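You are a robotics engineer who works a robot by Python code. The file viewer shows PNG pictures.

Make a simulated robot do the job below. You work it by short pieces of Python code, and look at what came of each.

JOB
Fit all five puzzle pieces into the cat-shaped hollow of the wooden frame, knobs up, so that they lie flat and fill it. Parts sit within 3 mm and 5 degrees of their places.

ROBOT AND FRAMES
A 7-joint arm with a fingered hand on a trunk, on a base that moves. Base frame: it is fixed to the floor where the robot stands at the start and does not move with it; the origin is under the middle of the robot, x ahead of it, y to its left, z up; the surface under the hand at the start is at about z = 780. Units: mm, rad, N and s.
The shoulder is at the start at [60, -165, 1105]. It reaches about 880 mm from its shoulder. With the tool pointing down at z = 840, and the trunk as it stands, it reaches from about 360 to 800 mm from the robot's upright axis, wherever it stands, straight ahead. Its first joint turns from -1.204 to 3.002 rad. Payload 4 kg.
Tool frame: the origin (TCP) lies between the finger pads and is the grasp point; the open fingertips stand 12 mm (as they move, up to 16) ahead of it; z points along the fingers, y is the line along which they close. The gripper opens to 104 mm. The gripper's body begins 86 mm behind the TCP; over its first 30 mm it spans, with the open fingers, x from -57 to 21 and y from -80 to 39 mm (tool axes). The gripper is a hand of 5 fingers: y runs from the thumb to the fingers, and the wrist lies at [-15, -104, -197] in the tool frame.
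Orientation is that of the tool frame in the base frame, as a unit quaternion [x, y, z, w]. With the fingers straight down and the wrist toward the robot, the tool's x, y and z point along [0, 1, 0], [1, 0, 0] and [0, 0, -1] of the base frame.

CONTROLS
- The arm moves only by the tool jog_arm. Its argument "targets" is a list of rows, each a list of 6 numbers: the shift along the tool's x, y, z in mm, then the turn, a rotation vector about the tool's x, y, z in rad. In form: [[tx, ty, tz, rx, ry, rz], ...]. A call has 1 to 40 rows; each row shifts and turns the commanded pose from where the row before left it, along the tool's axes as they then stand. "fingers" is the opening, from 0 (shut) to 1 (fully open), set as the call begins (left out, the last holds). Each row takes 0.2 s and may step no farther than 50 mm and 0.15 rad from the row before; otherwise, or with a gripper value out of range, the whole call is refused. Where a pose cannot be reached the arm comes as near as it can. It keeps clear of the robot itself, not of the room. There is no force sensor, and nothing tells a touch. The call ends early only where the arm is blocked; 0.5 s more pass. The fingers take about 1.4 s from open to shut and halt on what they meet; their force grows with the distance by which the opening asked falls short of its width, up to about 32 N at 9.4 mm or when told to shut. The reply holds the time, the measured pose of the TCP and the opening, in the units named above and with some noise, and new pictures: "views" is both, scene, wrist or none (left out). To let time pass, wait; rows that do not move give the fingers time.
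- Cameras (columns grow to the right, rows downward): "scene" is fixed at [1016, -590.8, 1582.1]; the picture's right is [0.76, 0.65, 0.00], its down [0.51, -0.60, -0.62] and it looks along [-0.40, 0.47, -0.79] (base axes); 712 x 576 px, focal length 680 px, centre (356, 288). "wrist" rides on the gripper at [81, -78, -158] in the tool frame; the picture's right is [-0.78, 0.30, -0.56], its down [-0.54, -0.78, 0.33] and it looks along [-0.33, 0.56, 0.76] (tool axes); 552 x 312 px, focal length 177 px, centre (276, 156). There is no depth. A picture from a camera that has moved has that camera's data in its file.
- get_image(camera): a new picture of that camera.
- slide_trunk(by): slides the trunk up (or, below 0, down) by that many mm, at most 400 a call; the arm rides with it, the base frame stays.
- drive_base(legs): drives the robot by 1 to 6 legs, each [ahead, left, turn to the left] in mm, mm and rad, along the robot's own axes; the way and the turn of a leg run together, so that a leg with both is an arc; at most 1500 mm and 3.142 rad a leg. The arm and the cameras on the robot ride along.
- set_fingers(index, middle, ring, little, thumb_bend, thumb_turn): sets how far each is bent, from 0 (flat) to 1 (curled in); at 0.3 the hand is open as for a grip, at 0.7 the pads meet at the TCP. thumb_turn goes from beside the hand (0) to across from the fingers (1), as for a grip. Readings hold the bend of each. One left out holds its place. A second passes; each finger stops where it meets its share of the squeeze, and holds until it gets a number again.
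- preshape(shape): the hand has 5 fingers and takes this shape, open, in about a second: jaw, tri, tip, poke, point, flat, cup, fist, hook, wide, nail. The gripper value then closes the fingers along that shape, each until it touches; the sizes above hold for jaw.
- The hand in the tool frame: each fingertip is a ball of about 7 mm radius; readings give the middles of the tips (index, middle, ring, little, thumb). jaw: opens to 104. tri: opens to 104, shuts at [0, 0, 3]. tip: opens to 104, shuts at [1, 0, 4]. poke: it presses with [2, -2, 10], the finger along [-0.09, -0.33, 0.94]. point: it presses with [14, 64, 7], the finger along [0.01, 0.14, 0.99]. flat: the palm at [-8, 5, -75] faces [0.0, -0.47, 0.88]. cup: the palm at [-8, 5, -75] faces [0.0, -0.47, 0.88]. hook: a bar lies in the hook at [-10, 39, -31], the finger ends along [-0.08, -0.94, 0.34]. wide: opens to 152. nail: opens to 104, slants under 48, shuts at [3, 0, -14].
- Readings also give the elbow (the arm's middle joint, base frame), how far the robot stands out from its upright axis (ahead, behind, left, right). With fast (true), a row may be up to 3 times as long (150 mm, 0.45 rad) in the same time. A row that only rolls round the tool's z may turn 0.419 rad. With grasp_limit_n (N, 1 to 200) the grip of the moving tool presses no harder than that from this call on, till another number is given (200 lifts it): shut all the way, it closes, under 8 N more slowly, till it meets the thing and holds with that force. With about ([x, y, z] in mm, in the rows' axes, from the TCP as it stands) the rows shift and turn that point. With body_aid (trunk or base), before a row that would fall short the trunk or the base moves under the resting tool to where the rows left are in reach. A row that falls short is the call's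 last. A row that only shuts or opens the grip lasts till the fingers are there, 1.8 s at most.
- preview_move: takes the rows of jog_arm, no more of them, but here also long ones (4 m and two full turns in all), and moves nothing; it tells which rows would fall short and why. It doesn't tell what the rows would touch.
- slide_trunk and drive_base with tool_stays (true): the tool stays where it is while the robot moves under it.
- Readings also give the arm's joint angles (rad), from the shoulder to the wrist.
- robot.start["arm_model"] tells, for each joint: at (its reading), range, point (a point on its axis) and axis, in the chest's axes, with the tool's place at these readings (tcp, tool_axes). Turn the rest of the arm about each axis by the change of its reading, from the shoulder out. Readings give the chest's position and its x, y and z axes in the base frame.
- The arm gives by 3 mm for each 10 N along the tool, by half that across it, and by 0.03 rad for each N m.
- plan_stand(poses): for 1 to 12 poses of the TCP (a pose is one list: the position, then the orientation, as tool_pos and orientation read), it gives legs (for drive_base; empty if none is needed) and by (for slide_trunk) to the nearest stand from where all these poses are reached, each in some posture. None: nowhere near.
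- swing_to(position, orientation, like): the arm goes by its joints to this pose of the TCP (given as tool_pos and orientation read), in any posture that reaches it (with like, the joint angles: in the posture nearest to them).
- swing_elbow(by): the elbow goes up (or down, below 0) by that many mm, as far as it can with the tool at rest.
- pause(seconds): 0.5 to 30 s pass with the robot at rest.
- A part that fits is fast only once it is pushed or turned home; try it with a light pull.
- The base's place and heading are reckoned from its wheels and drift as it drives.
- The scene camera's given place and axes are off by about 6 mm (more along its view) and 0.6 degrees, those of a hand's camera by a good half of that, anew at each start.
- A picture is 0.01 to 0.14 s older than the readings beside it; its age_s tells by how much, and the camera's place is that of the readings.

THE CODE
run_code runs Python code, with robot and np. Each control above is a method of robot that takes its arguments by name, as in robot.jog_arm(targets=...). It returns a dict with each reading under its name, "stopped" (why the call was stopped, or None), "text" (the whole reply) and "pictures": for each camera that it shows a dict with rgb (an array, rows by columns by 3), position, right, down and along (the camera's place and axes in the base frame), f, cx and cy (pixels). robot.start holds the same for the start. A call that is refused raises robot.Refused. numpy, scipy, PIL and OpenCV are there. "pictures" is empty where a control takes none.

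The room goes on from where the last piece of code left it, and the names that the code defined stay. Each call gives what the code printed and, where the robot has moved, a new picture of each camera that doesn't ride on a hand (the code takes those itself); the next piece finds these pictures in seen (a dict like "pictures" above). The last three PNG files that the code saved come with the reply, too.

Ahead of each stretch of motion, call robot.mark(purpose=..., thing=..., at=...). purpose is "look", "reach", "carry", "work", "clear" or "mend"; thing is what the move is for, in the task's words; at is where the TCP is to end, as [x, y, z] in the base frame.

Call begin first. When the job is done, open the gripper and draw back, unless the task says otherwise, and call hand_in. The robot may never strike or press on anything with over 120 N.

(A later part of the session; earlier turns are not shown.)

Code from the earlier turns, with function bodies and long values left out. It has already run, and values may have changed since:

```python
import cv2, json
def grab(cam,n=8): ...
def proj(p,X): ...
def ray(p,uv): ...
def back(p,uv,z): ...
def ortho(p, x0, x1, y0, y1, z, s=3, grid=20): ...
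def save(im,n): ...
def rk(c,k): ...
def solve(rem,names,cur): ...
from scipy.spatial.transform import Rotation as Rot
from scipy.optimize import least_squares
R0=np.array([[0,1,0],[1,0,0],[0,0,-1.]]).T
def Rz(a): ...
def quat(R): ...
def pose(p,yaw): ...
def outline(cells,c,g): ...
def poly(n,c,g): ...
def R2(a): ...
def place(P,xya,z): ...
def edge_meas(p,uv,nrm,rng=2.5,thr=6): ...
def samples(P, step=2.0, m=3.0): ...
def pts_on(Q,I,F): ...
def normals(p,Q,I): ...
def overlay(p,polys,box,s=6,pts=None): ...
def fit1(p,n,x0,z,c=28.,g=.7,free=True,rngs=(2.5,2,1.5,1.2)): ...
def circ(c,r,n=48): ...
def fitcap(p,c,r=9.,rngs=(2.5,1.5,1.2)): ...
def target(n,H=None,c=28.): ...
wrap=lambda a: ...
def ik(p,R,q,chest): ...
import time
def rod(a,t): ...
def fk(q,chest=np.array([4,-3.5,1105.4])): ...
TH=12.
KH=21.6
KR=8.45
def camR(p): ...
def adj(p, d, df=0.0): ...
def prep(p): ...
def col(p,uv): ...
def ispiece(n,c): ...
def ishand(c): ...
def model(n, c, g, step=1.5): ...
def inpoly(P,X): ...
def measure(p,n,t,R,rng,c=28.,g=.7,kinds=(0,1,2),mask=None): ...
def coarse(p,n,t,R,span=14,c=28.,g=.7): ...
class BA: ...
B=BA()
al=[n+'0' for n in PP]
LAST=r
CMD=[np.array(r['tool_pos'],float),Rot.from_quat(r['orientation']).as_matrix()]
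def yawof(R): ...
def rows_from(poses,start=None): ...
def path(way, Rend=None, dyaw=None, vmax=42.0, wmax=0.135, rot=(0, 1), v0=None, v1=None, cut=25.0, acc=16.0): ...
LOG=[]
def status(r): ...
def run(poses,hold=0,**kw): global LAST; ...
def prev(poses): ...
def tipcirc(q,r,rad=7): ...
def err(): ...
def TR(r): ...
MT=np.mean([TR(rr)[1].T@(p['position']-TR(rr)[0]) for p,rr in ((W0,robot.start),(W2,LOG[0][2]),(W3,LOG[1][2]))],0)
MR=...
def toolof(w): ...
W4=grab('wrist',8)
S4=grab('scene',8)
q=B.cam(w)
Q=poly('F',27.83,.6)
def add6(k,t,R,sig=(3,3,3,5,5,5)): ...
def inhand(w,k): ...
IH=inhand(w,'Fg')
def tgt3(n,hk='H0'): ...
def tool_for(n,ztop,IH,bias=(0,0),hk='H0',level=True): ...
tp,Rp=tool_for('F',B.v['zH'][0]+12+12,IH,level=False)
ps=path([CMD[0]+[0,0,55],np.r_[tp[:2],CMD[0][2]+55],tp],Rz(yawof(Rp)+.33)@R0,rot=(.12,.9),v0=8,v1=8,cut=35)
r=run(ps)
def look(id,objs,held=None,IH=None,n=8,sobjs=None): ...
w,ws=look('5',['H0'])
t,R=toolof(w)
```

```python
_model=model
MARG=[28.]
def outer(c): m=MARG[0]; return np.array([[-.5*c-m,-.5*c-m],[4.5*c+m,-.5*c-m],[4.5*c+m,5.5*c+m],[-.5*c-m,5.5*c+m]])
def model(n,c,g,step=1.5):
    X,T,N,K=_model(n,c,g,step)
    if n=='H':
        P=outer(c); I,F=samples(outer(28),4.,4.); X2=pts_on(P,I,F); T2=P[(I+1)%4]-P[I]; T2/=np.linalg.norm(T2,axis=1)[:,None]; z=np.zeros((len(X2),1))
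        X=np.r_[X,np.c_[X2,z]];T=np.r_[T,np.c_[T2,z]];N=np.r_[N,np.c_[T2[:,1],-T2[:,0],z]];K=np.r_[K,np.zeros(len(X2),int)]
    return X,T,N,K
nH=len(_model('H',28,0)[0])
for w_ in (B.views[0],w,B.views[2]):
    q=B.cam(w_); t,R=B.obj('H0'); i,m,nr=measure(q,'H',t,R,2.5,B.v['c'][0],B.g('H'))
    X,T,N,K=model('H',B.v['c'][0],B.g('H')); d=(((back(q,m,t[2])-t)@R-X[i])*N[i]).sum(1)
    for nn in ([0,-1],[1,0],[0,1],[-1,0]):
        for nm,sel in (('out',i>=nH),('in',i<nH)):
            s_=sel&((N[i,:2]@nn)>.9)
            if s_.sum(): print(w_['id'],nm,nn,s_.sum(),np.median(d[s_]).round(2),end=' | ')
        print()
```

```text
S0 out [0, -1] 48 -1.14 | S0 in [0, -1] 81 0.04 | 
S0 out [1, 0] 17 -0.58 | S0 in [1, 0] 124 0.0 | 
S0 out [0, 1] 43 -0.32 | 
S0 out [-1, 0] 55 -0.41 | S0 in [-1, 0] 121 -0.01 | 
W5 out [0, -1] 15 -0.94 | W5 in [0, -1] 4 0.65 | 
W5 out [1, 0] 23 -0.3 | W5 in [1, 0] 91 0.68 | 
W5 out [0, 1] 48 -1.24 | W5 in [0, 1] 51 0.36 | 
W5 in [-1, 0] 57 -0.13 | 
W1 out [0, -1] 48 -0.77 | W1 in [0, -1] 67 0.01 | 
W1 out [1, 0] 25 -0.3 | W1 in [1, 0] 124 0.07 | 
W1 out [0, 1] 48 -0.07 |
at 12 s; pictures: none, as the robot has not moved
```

```python
MARG[0]=27.4
LIN={n:(model(n,28,0)[0],model(n,29,0)[0]-model(n,28,0)[0],model(n,28,1)[0]-model(n,28,0)[0]) for n in 'TVPYFH'}
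def silmask(w,keys,grow=2):
    q=B.cam(w); m=np.zeros(q['rgb'].shape[:2],np.uint8)
    for k in keys:
        t,R=B.obj(k); Q=poly(k[0],B.v['c'][0],0)
        for z in np.linspace(0,-TH,5): cv2.fillPoly(m,[np.round(proj(q,np.c_[Q,np.full(len(Q),z)]@R.T+t)-.5).astype(np.int32)],1)
        for z in np.linspace(0,KH,6): cv2.fillPoly(m,[np.round(proj(q,circ([0,0,z],KR)@R.T+t)-.5).astype(np.int32)],1)
    return cv2.dilate(m,np.ones((2*grow+1,2*grow+1),np.uint8))>0
def handmask(p):
    c=p['rgb']; hsv=cv2.cvtColor((c/255).astype(np.float32),cv2.COLOR_RGB2HSV)
    teal=(np.abs(hsv[...,0]-178)<25)&(hsv[...,2]<.55)&(hsv[...,1]>.15)
    grey=(hsv[...,1]<.13)&(hsv[...,2]<.33)
    m=cv2.morphologyEx((teal|grey).astype(np.uint8),cv2.MORPH_OPEN,np.ones((3,3),np.uint8))
    return cv2.dilate(m,np.ones((5,5),np.uint8))>0
def meas2(w,rng,keys=None):
    if 'hm' not in w: w['hm']=handmask(w['p'])
    for k in keys or w['objs']:
        occ=[j for j in w.get('occ',[]) if j!=k]
        w['mask']=w['hm']|silmask(w,occ) if occ else w['hm']
        B.meas(w,rng,keys=[k])
w['occ']=['Fh']; ws['occ']=['Fh']
for rng in (2.5,1.5):
    meas2(w,rng); meas2(ws,rng); B.solve([w['id'],'Fh'],[w,ws])
for w_ in B.views: meas2(w_,1.2)
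t0=time.time(); B.solve(); B.report(); print(time.time()-t0)
print('target',tgt3('F').round(2),'in hand',inhand(w,'Fh')[0].round(2),inhand(B.views[-4],'Fg')[0].round(2))
save(B.draw(w,(130,110,350,312),6),'a.png'); save(B.draw(ws,(310,470,430,560),10),'b.png')
```

```text
sc [-4.058 -4.555  2.081  0.002  0.001 -0.004] +- [1.891 1.392 1.954 0.001 0.002 0.002]
wc [ 1.979 -1.892  4.983 -0.005 -0.001  0.001] +- [1.14  0.941 1.13  0.002 0.001 0.002]
df [-0.0011  0.0017] +- [0.002 0.001]
odo [ 0.353  0.623 -0.188] +- [1.099 1.753 0.129]
c [27.954] +- [0.044]
g [ 0.666 -0.09 ] +- [0.027 0.044]
zt [802.192] +- [0.918]
zH [800.969] +- [0.951]
T0 [623.351 -29.81  -84.445] +- [0.992 1.244 0.179]
V0 [ 678.859   74.939 -122.297] +- [1.015 1.183 0.2  ]
P0 [762.003  17.582 -73.842] +- [0.954 1.087 0.182]
Y0 [787.894 -93.223 -96.757] +- [0.957 1.057 0.177]
F0 [ 644.835 -131.248  -82.016] +- [1.023 1.219 0.196]
H0 [ 705.621 -358.807  -58.1  ] +- [1.344 1.19  0.163]
W0 [-0.193  0.107  0.26  -0.003 -0.001 -0.001] +- [0.389 0.395 0.381 0.002 0.002 0.002]
W1 [-0.206  0.11   0.399 -0.001 -0.001  0.001] +- [0.35  0.371 0.347 0.001 0.001 0.001]
W2 [-0.222 -0.241  0.318  0.002 -0.    -0.001] +- [0.276 0.299 0.248 0.001 0.001 0.001]
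W3 [ 0.554  0.351 -0.725  0.001  0.001 -0.   ] +- [0.267 0.282 0.246 0.001 0.001 0.001]
W4 [ 0.054 -0.235  0.076  0.001  0.003  0.001] +- [0.27  0.294 0.252 0.001 0.001 0.001]
Fg [ 643.88  -130.336  801.625  -81.45    -0.041   -0.588] +- [1.036 1.23  0.893 0.299 0.594 0.409]
W5 [ 0.144 -0.315 -0.589 -0.001 -0.     0.   ] +- [0.458 0.499 0.371 0.002 0.002 0.001]
Fh [ 828.675 -345.491  825.754  -57.398    1.781    2.649] +- [1.284 1.07  0.971 0.241 0.486 0.381]
S0 {'T0': (205, 0.1), 'V0': (244, 0.16), 'P0': (153, 0.14), 'Y0': (229, 0.1), 'F0': (255, 0.09), 'H0': (487, 0.16)}
W0 {'T0': (144, 0.09), 'V0': (156, 0.11), 'P0': (178, 0.15), 'Y0': (196, 0.07), 'F0': (64, 0.16)}
W1 {'T0': (150, 0.32), 'V0': (111, 0.23), 'P0': (88, 0.23), 'Y0': (125, 0.15), 'F0': (125, 0.16), 'H0': (307, 0.14)}
W2 {'T0': (107, 0.36), 'V0': (20, 0.14), 'P0': (150, 0.19), 'Y0': (202, 0.13), 'F0': (117, 0.12)}
W3 {'T0': (114, 0.43), 'V0': (9, 0.35), 'P0': (134, 0.17), 'Y0': (193, 0.13), 'F0': (61, 0.13)}
W4 {'T0': (112, 0.42), 'V0': (8, 0.48), 'P0': (133, 0.2), 'Y0': (202, 0.13), 'Fg': (64, 0.17)}
S4 {'Fg': (73, 0.07)}
W5 {'H0': (271, 0.1), 'Fh': (149, 0.21)}
S5 {'H0': (308, 0.14), 'Fh': (59, 0.28)}
11.319708824157715
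target [ 830.1  -347.18  -58.1 ] in hand [ 1.9   1.35 13.38] [ 0.66  0.74 13.56]
at 12 s; pictures: a.png, b.png
```

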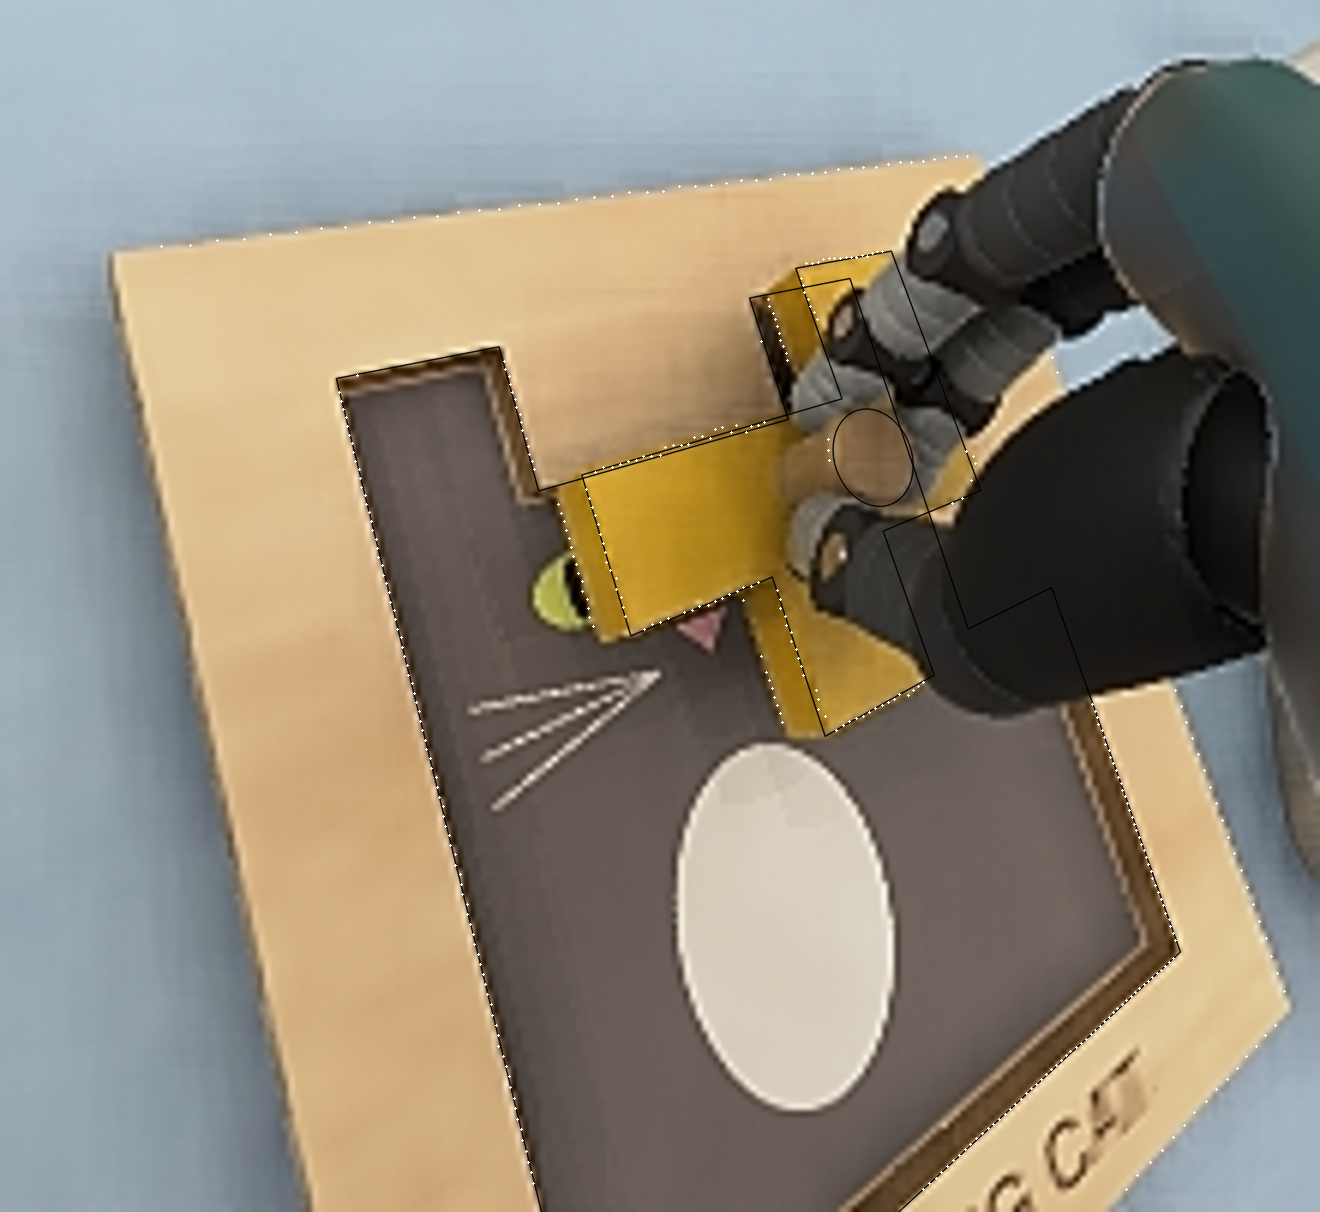

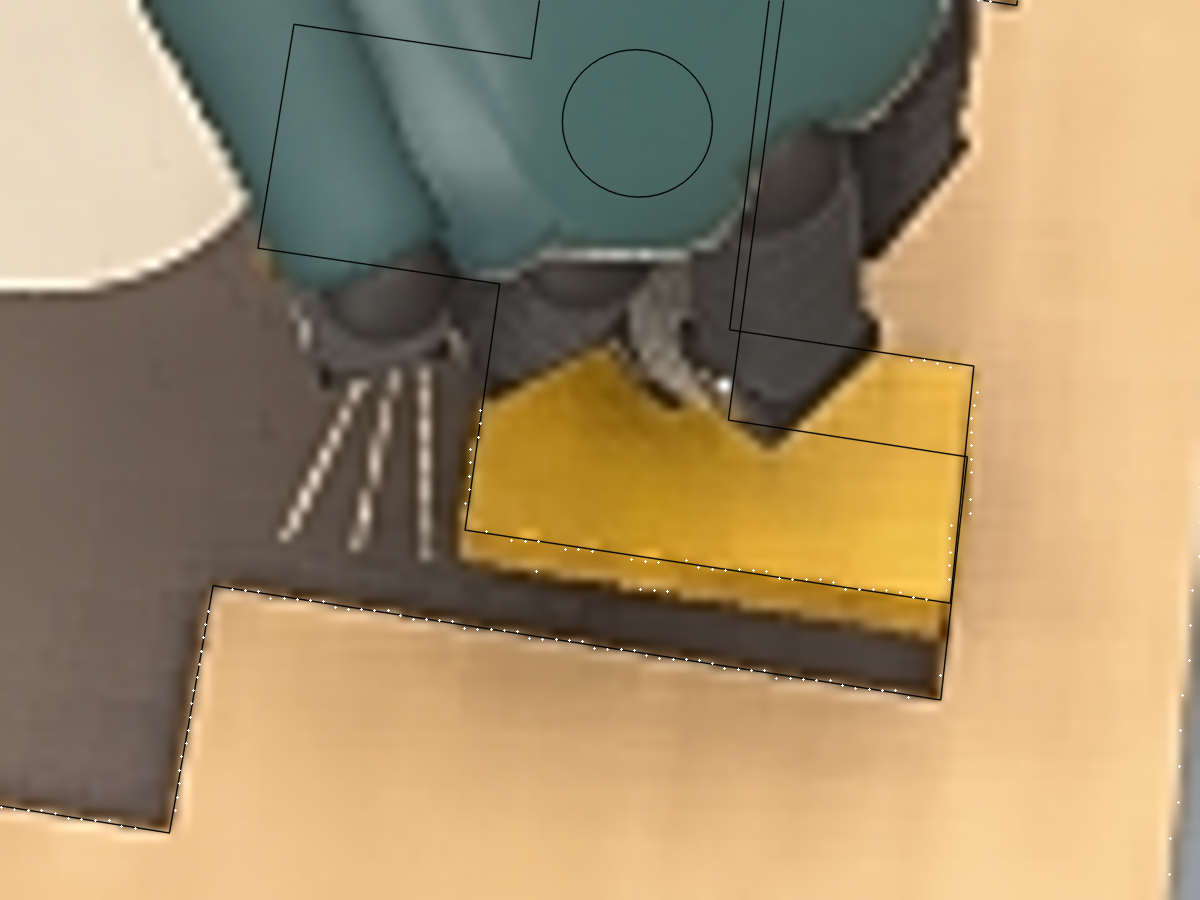

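```python
for w_ in B.views[:7]:
    w_['hm']=np.zeros(w_['p']['rgb'].shape[:2],bool); meas2(w_,1.2)
B.solve(); B.report(['sc','wc','c','g','zt','zH','H0','Fh'],[])
def corr(k,n,dz,bias=(0,0),dyaw=0,hk='H0',tilt=1.):
    # command pose that brings the held piece k to its place, its underside dz above the frame top
    t,R=B.obj(k); T=tgt3(n,hk); x=B.v[k]
    D=Rot.from_rotvec(np.radians([x[4],x[5],0])*(1-tilt)).as_matrix()@Rz(T[2]+dyaw); tb=t+R@[0,0,-TH]
    db=np.r_[T[:2]+R2(B.v[hk][2])@np.array(bias,float),B.v['zH'][0]+dz]
    dR=D@R.T
    print('bottom off (u,v,z):',(R2(-B.v[hk][2])@(tb-db)[:2]+bias).round(2),(tb[2]-B.v['zH'][0]).round(2),'yaw',wrap(x[3]-T[2]).round(2),'tilt',x[4:].round(2))
    return db+dR@(CMD[0]-tb),dR@CMD[1]
p1,R1=corr('Fh','F',3.5,bias=(0,-.6))
print((p1-CMD[0]).round(2))
IH=inhand(w,'Fh')
r=run(path([p1],R1,vmax=5))
def remeasure(id,n,IH,static=('H0',),occ=(),full=False,sig=(3,3,3,5,5,5)):
    w,ws=look(id,list(static)); k=n+'h'+id
    w['occ']=list(occ); ws['occ']=list(occ)
    t,R=toolof(w); add6(k,t+R@IH[0],R@IH[1]); w['occ'].append(k); ws['occ'].append(k)
    for rng in (3,1.5): meas2(w,rng); B.solve([w['id']],[w])
    t,R=toolof(w); add6(k,t+R@IH[0],R@IH[1],sig); w['objs'].append(k); ws['objs'].append(k)
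    for rng in (2.5,1.5,1.2):
        meas2(w,rng); meas2(ws,rng); B.solve([w['id'],k],[w,ws])
    B.report([w['id'],k],[w,ws]); print('in hand',inhand(w,k)[0].round(2))
    return w,ws,k
def show(w,ws,k,pts=True):
    save(B.draw(w,(170,115,350,275),7,pts=pts),'a.png'); u=proj(B.cam(ws),B.obj(k)[0])
    save(B.draw(ws,(u[0]-60,u[1]-45,u[0]+60,min(576,u[1]+55)),10,pts=pts),'b.png')
w,ws,k=remeasure('6','F',IH); show(w,ws,k); corr(k,'F',3.5);
```

```text
sc [-3.419 -2.699  4.839  0.004  0.001 -0.004] +- [1.859 1.338 1.896 0.001 0.002 0.002]
wc [ 1.44  -2.412  5.52  -0.006 -0.001  0.001] +- [1.122 0.924 1.111 0.002 0.001 0.002]
c [27.815] +- [0.04]
g [ 0.591 -0.158] +- [0.023 0.042]
zt [802.171] +- [0.905]
zH [801.074] +- [0.935]
H0 [ 706.175 -357.772  -58.099] +- [1.332 1.166 0.162]
Fh [ 828.755 -344.524  825.78   -57.411    1.673    2.654] +- [1.274 1.052 0.956 0.241 0.486 0.38 ]
bottom off (u,v,z): [-2.69 -0.48] 12.72 yaw 0.69 tilt [1.67 2.65]
[ 0.13 -1.62 -9.13]
t 12.7 stopped None pos [825.4, -348.5, 829.5] yaw -11.99 err [-3.81  0.38 -0.09] [0.12 0.04 0.19] w 5.2
  tips [[9.1, 10.0, 3.7], [-8.8, 5.5, 3.9], [-0.5, -13.7, 2.7]] q [1.841, 1.0, -2.162, 1.901, -2.309, 0.967, -1.709] chest [250.3, -102.2, 1102.2]
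W6 [-0.353  0.599  0.195 -0.001 -0.004  0.002] +- [0.303 0.294 0.179 0.001 0.001 0.001]
Fh6 [ 828.26  -345.167  816.623  -58.157   -0.958   -0.068] +- [0.109 0.141 0.215 0.159 0.534 0.447]
W6 {'H0': (277, 0.1), 'Fh6': (133, 0.24)}
S6 {'H0': (283, 0.15), 'Fh6': (65, 0.19)}
in hand [ 2.47  1.74 13.15]
bottom off (u,v,z): [-1.64 -1.04] 3.55 yaw -0.06 tilt [-0.96 -0.07]
at 13 s; pictures: scene, a.png, b.png
```

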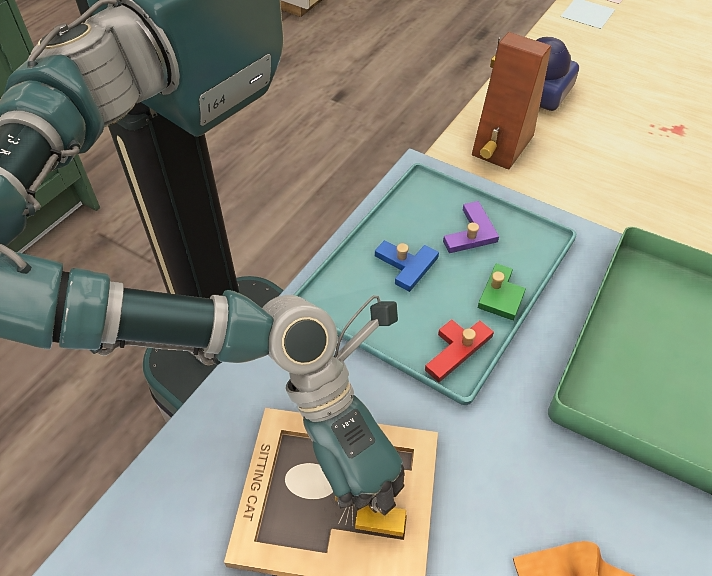

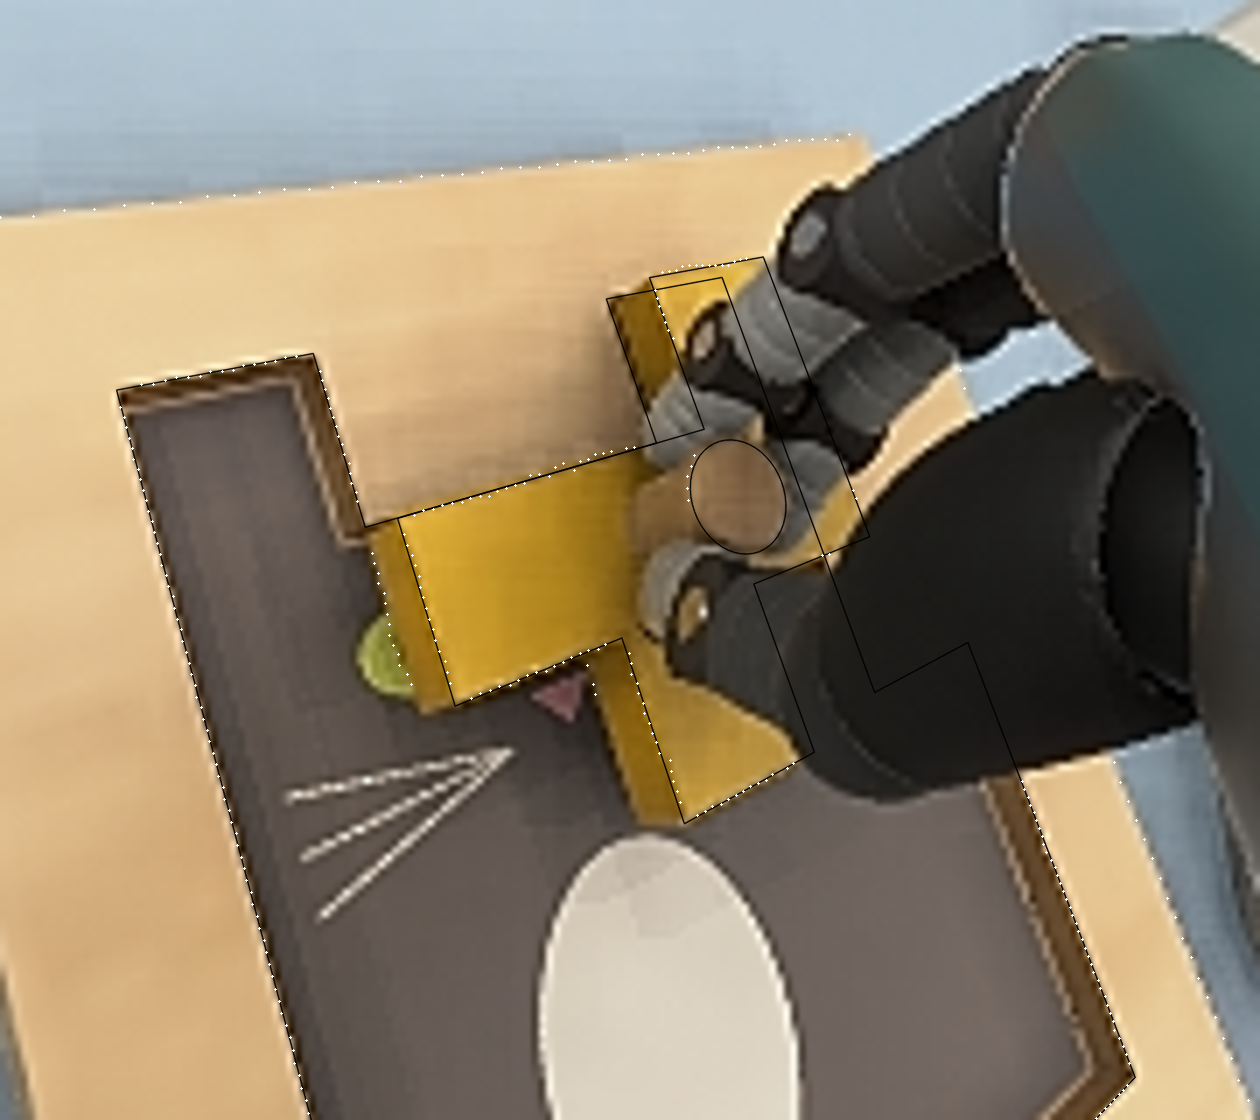

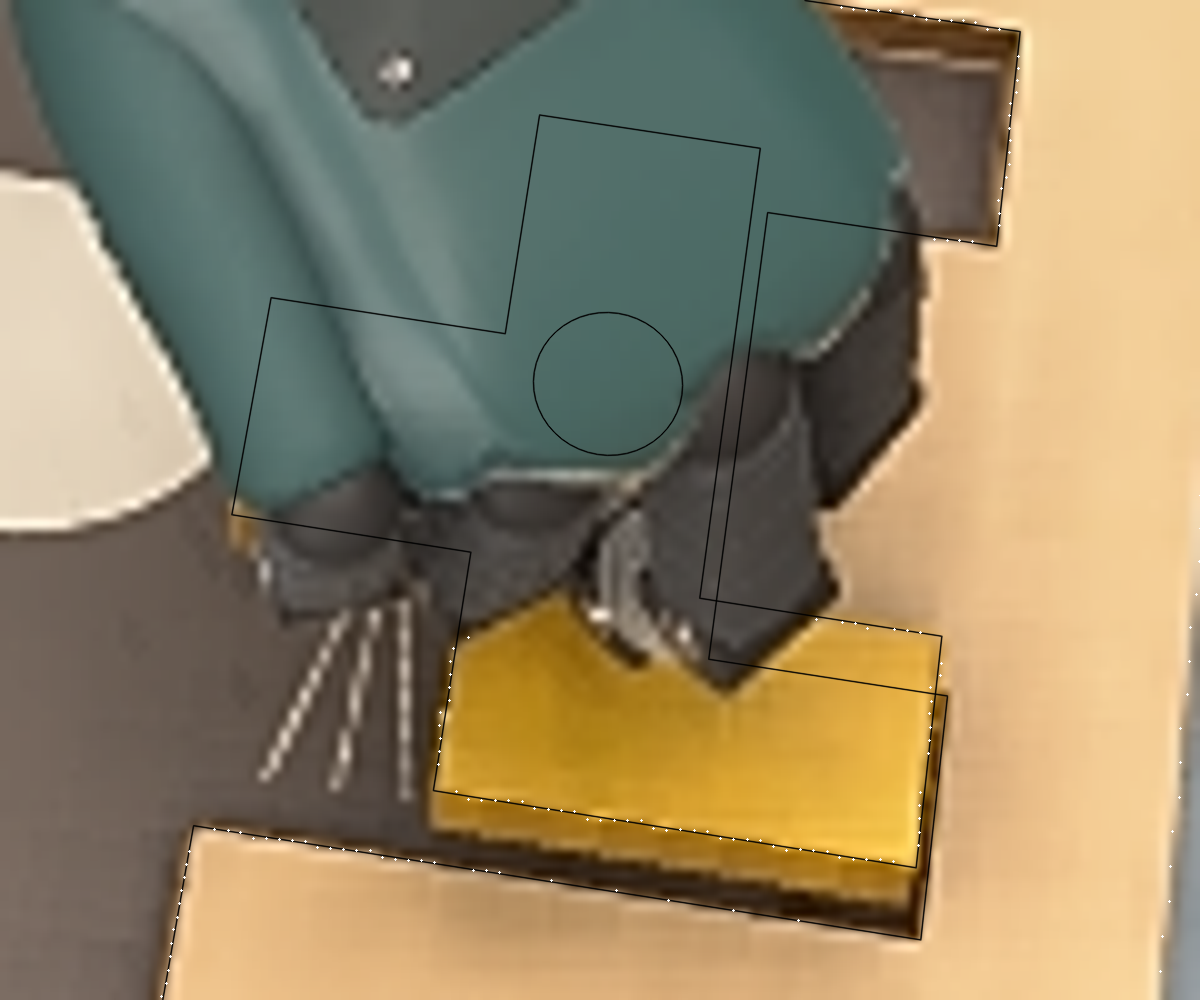

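```python
VW={w_['id']:w_ for w_ in B.views}
for i,id in enumerate(['W2','W3','W4','W5','W6']):
    t,R=toolof(VW[id]); c=LOG[i]; rr=c[2]
    pc=VW[id]['p']; Rr=camR(pc)@MR.T; tr=pc['position']-Rr@MT
    pf,Rf=fk(np.array(rr['joint angles']),np.zeros(3)); pf=pf@np.array(rr['chest axes'])+np.array(rr['chest position'])
    print(id,'vis-cmd',(t-c[0]).round(2),np.degrees(Rot.from_matrix(R@c[1].T).as_rotvec()).round(2),'camread-cmd',(tr-c[0]).round(2),'read-cmd',(TR(rr)[0]-c[0]).round(2),'fk-cmd',(pf-c[0]).round(2))
print(LAST['text'])
```

```text
W2 vis-cmd [0.22 0.86 1.44] [ 0.   -0.1  -0.27] camread-cmd [-0.49  0.97  1.64] read-cmd [0.48 1.53 1.3 ] fk-cmd [-2.25  3.59  3.1 ]
W3 vis-cmd [-1.74  0.88  1.59] [-0.02  0.04 -0.24] camread-cmd [-1.17  1.11  0.37] read-cmd [-1.71 -0.25  1.3 ] fk-cmd [-3.38  3.28  2.53]
W4 vis-cmd [-1.68  1.    1.56] [-0.11 -0.1  -0.35] camread-cmd [-2.11  1.62  1.13] read-cmd [-0.62  0.35  0.6 ] fk-cmd [-3.76  3.61  2.59]
W5 vis-cmd [-2.4   0.57  0.52] [ 0.09  0.22 -0.05] camread-cmd [-1.96 -0.11 -0.15] read-cmd [-1.38  0.66  0.78] fk-cmd [-3.55  1.85  1.89]
W6 vis-cmd [-3.75  1.98  0.11] [0.34 0.1  0.09] camread-cmd [-2.96  1.45  1.19] read-cmd [-3.81  0.38 -0.09] fk-cmd [-4.38  3.16  1.94]
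clock: 12.7
tool_pos: [825.4, -348.5, 829.5]
orientation: [0.777, 0.629, 0.009, 0.025]
gripper_width: 5.2
shape: tri
bend: [0.67, 0.7, 1.0, 1.0, 0.66, 1.0]
fingertips: [[9.1, 10.0, 3.7], [-8.8, 5.5, 3.9], [-24.9, -5.2, -64.9], [-36.7, -4.8, -70.3], [-0.5, -13.7, 2.7]]
joint angles: [1.841, 1.0, -2.162, 1.901, -2.309, 0.967, -1.709]
elbow: [500.2, -542.1, 1142.0]
joints allow a turn about the tool's z of: [5.411, -0.524]
trunk travel left (down, up): [-600.0, 310.0]
robot x, y, heading: [247.5, -96.0, -0.003]
stands out: [624.0, 240.0, 240.0, 524.0]
chest position: [250.3, -102.2, 1102.2]
chest axes: [[1.0, -0.0027, -0.0025], [0.0027, 1.0, 0.0032], [0.0025, -0.0032, 1.0]]
at 13 s; pictures: none, as the robot has not moved
```

```python
IH=inhand(w,k)
p1,R1=corr(k,'F',1.2,bias=(0,-.7),tilt=0)
r=run(path([p1],R1,vmax=5))
w,ws,k=remeasure('7','F',IH); show(w,ws,k); corr(k,'F',1.2);
t,R=toolof(w); print('vis-cmd',(t-CMD[0]).round(2))
```

```text
bottom off (u,v,z): [-1.64 -1.04] 3.55 yaw -0.06 tilt [-0.96 -0.07]
t 13.4 stopped None pos [827.9, -350.2, 828.3] yaw -12.08 err [-2.48 -0.12  1.06] [ 0.03 -0.04  0.04] w 4.3
  tips [[7.6, 4.1, 2.3], [-9.3, 3.2, 2.2], [0.5, -6.1, -0.2]] q [1.836, 0.998, -2.164, 1.89, -2.311, 0.96, -1.71] chest [250.3, -102.3, 1102.2]
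W7 [-0.048 -0.001 -1.761 -0.001 -0.001  0.001] +- [0.308 0.301 0.185 0.001 0.001 0.001]
Fh7 [ 831.303 -347.738  814.067  -57.718   -7.37    -6.104] +- [0.194 0.291 0.515 0.268 1.983 0.892]
W7 {'H0': (282, 0.12), 'Fh7': (60, 0.27)}
S7 {'H0': (274, 0.15), 'Fh7': (18, 0.29)}
in hand [ 2.21  2.65 14.09]
bottom off (u,v,z): [3.95 0.54] 1.16 yaw 0.38 tilt [-7.37 -6.1 ]
vis-cmd [-2.76  1.15  0.81]
at 13 s; pictures: scene, a.png, b.png
```

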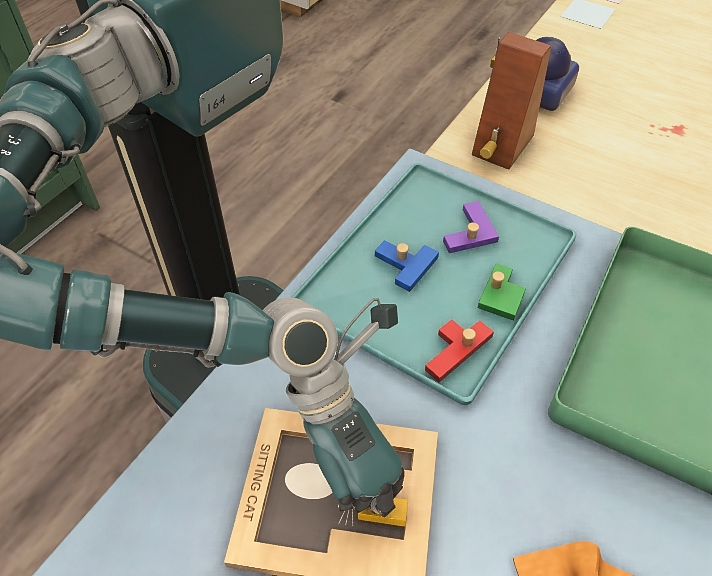

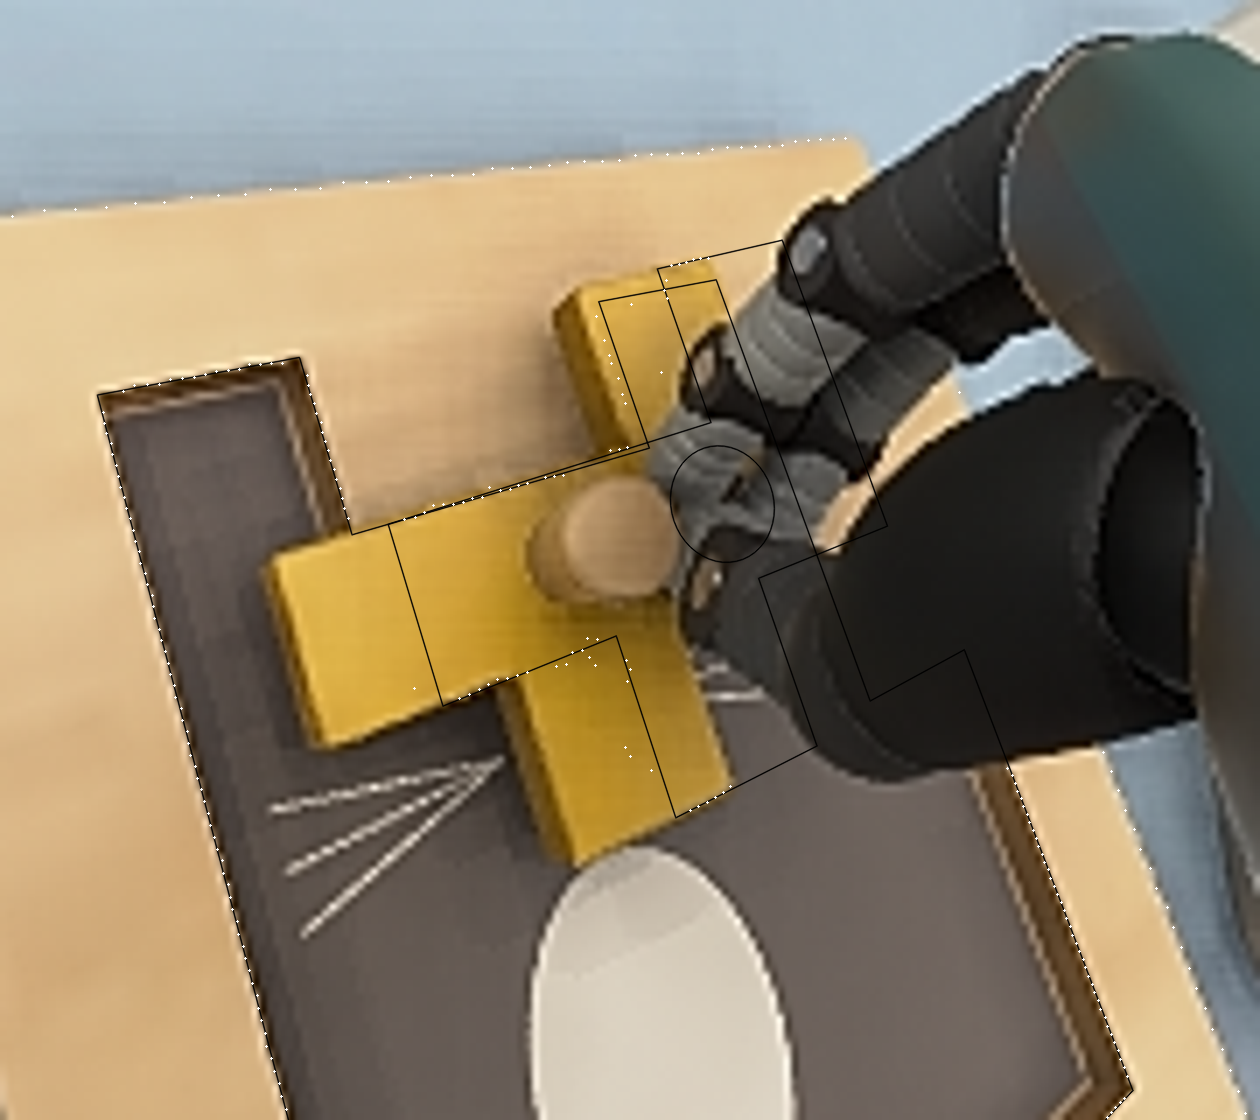

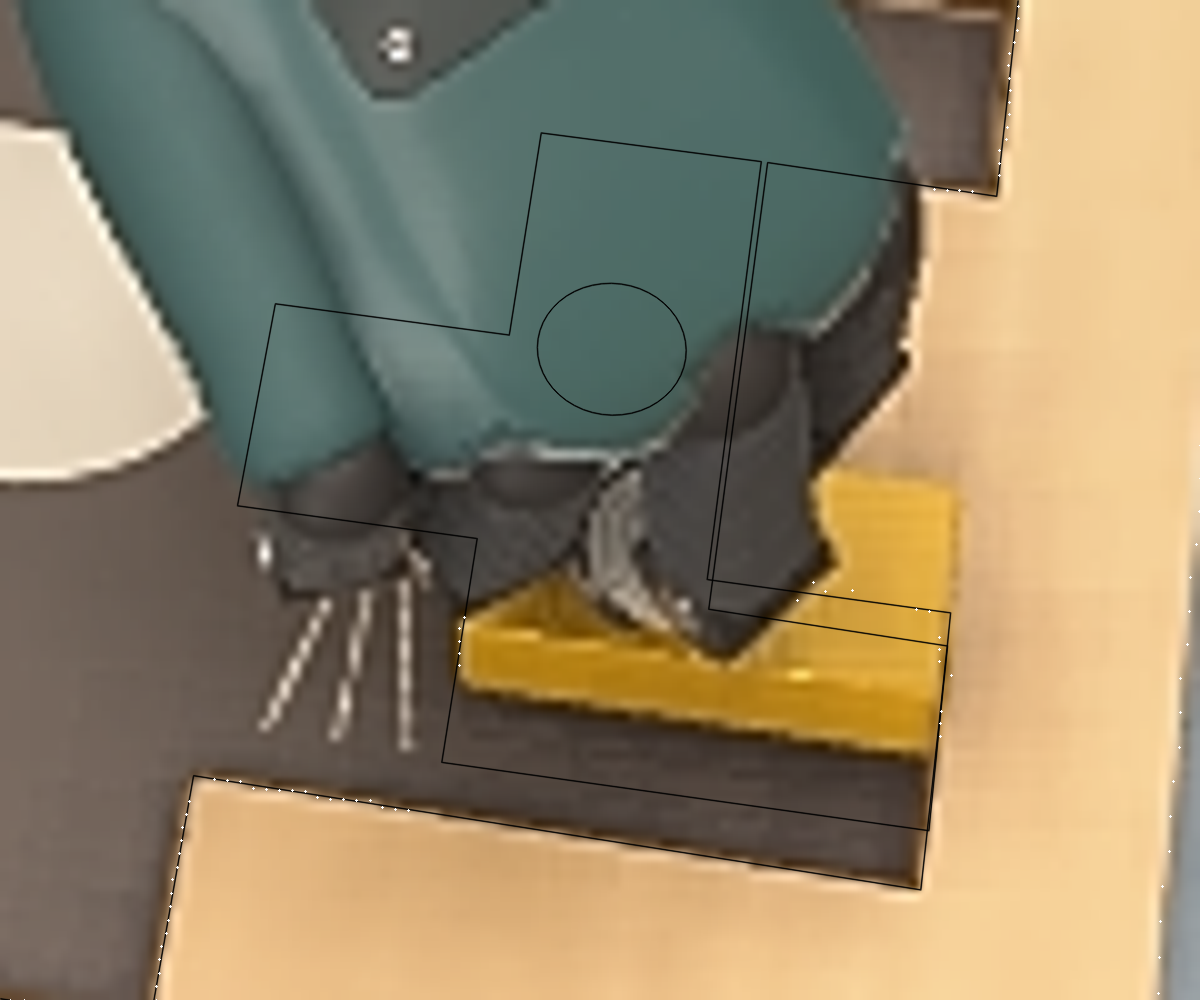

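```python
Q=poly('F',B.v['c'][0],B.g('F')); print(Q.round(0))
def pnp(k,obs,x0):
    def res(x):
        R=Rot.from_rotvec(np.radians([x[4],x[5],0])).as_matrix()@Rz(x[3])
        return np.concatenate([proj(q,R@np.array(X,float)+x[:3])-uv for q,X,uv in obs])
    o=least_squares(res,x0); print(o.x.round(2),np.abs(o.fun).max()); B.add(k,o.x,(3,3,3,5,5,5))
q=B.cam(w); f=lambda a,b:np.array([170+a/7,115+b/7])
obs=[(q,(-41.2,13.3,0),f(272,560)),(q,(-41.2,-13.3,0),f(325,748)),(q,(-13.3,-41.2,0),f(578,862)),(q,(13.3,-41.2,0),f(735,780)),(q,(14.5,41.2,0),f(578,290)),(q,(41.2,41.2,0),f(712,260)),(q,(0,0,KH),f(620,535))]
pnp(k,obs,B.v[k])
for rng in (2.5,1.5,1.2):
    meas2(w,rng); meas2(ws,rng); B.solve([w['id'],k],[w,ws])
B.report([w['id'],k],[w,ws]); show(w,ws,k); corr(k,'F',0)
t,R=B.obj(k); print('bottom corners z',((np.c_[Q,np.full(len(Q),-TH)]@R.T+t)[:,2]-B.v['zH'][0]).round(1))
tt,Rt=toolof(w); print('knob mid in tool',(Rt.T@(t+R@[0,0,10]-tt)).round(1),'cap',(Rt.T@(t+R@[0,0,KH]-tt)).round(1))
```

```text
[[-41. -13.]
 [-13. -13.]
 [-13. -41.]
 [ 13. -41.]
 [ 13. -13.]
 [ 41. -13.]
 [ 41.  41.]
 [ 14.  41.]
 [ 14.  13.]
 [-41.  13.]]
[ 823.71 -335.07  809.58  -58.18  -10.05   -6.55] 0.8174193371459637
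W7 [-0.148 -0.136 -1.669 -0.002 -0.001  0.   ] +- [0.305 0.295 0.181 0.001 0.001 0.001]
Fh7 [ 823.022 -334.335  811.102  -58.076   -8.699   -6.231] +- [0.112 0.116 0.199 0.151 0.42  0.322]
W7 {'H0': (274, 0.11), 'Fh7': (147, 0.16)}
S7 {'H0': (317, 0.15), 'Fh7': (75, 0.26)}
bottom off (u,v,z): [-11.56   0.47] -1.76 yaw 0.02 tilt [-8.7  -6.23]
bottom corners z [-9.5 -4.4 -4.7  0.2  0.5  5.7  6.3  1.4  1.1 -9.2]
knob mid in tool [14.7 -9.3  6.3] cap [ 15.9 -10.4  -5.2]
at 13 s; pictures: a.png, b.png
```

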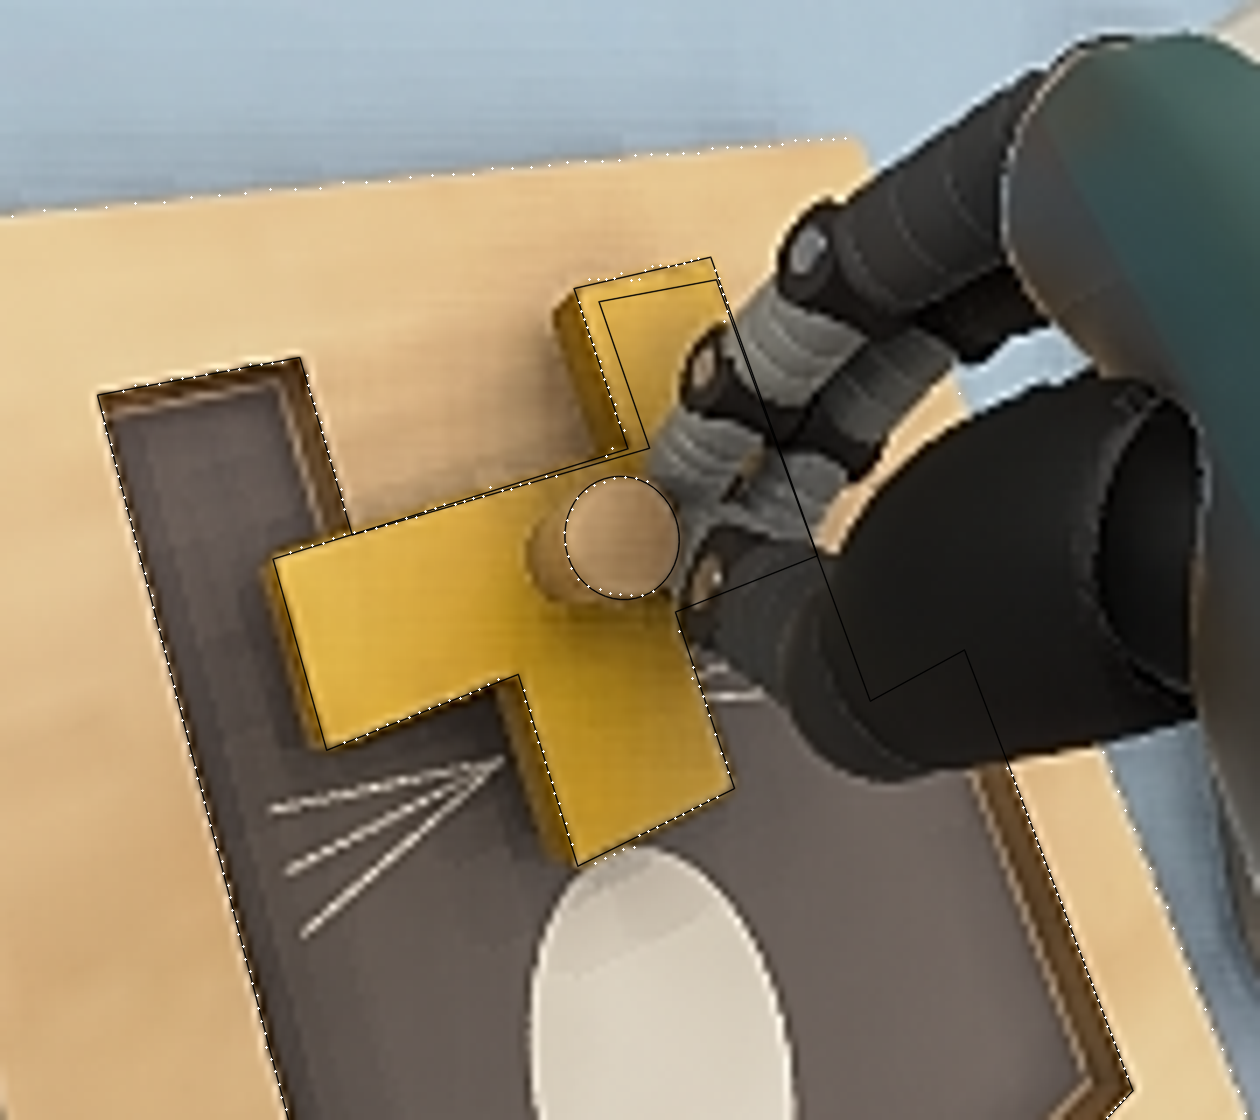

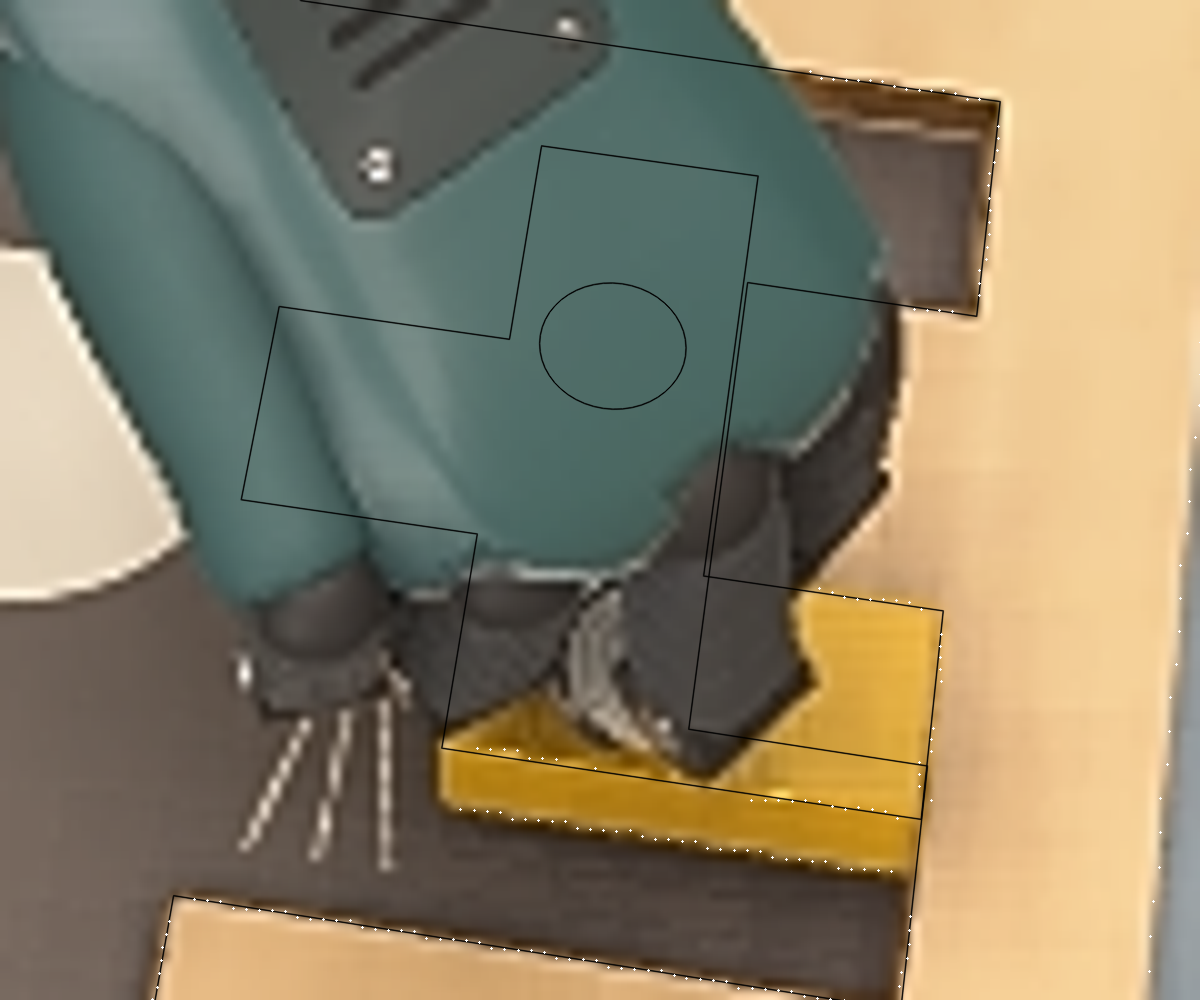

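```python
t,R=B.obj(k); x=B.v[k]; Rtilt=Rot.from_rotvec(np.radians([x[4],x[5],0])).as_matrix()
tt,Rt=toolof(w); off=tt-CMD[0]
Rg=Rtilt@Rz(-12)@R0
GOFF=np.array([-.8,2.,13.7])
des=t-Rg@GOFF-off
robot.mark(purpose='mend',thing='yellow puzzle piece',at=[float(v) for v in des+off])
a=CMD[0]+CMD[1]@np.array([-3,0,-7.])
ps=path([a,des+Rg@np.array([0,0,-7.]),des],Rg,vmax=7,v0=5,v1=4,rot=(.2,.85),cut=6)
print(len(ps))
r=run(ps,fingers=.33,grasp_limit_n=15)
def relook(id,k,static=('H0',),occ=(),rngs=(2.5,1.5,1.2)):
    w,ws=look(id,list(static)); n=k[0]; k2=n+'h'+id
    add6(k2,*B.obj(k)); w['occ']=list(occ)+[k2]; ws['occ']=list(occ)+[k2]
    for rng in (3,1.5): meas2(w,rng); B.solve([w['id']],[w])
    w['objs'].append(k2); ws['objs'].append(k2)
    for rng in rngs:
        meas2(w,rng); meas2(ws,rng); B.solve([w['id'],k2],[w,ws])
    B.report([w['id'],k2],[w,ws]); print('in hand',inhand(w,k2)[0].round(2),'vis-cmd',(toolof(w)[0]-CMD[0]).round(2))
    return w,ws,k2
w,ws,k=relook('8',k); show(w,ws,k)
```

```text
5
t 14.9 stopped None pos [821.4, -331.9, 822.9] yaw -11.51 err [-1.07  0.36 -0.55] [0.38 0.09 0.03] w 35.2
  tips [[8.3, 24.0, 4.4], [-9.0, 23.9, 4.1], [-0.3, -25.7, 2.4]] q [1.792, 0.927, -2.176, 1.967, -2.498, 1.108, -1.559] chest [248.6, -101.3, 1107.4]
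W8 [ 0.292 -0.684 -1.551 -0.001 -0.     0.002] +- [0.268 0.273 0.188 0.001 0.001 0.001]
Fh8 [ 819.981 -332.062  810.512  -58.353   -3.022   -8.922] +- [0.111 0.103 0.163 0.162 0.459 0.324]
W8 {'H0': (309, 0.09), 'Fh8': (85, 0.25)}
S8 {'H0': (316, 0.15), 'Fh8': (105, 0.18)}
in hand [ 0.23 -0.92 12.54] vis-cmd [-2.98  1.61 -0.45]
at 15 s; pictures: scene, a.png, b.png
```

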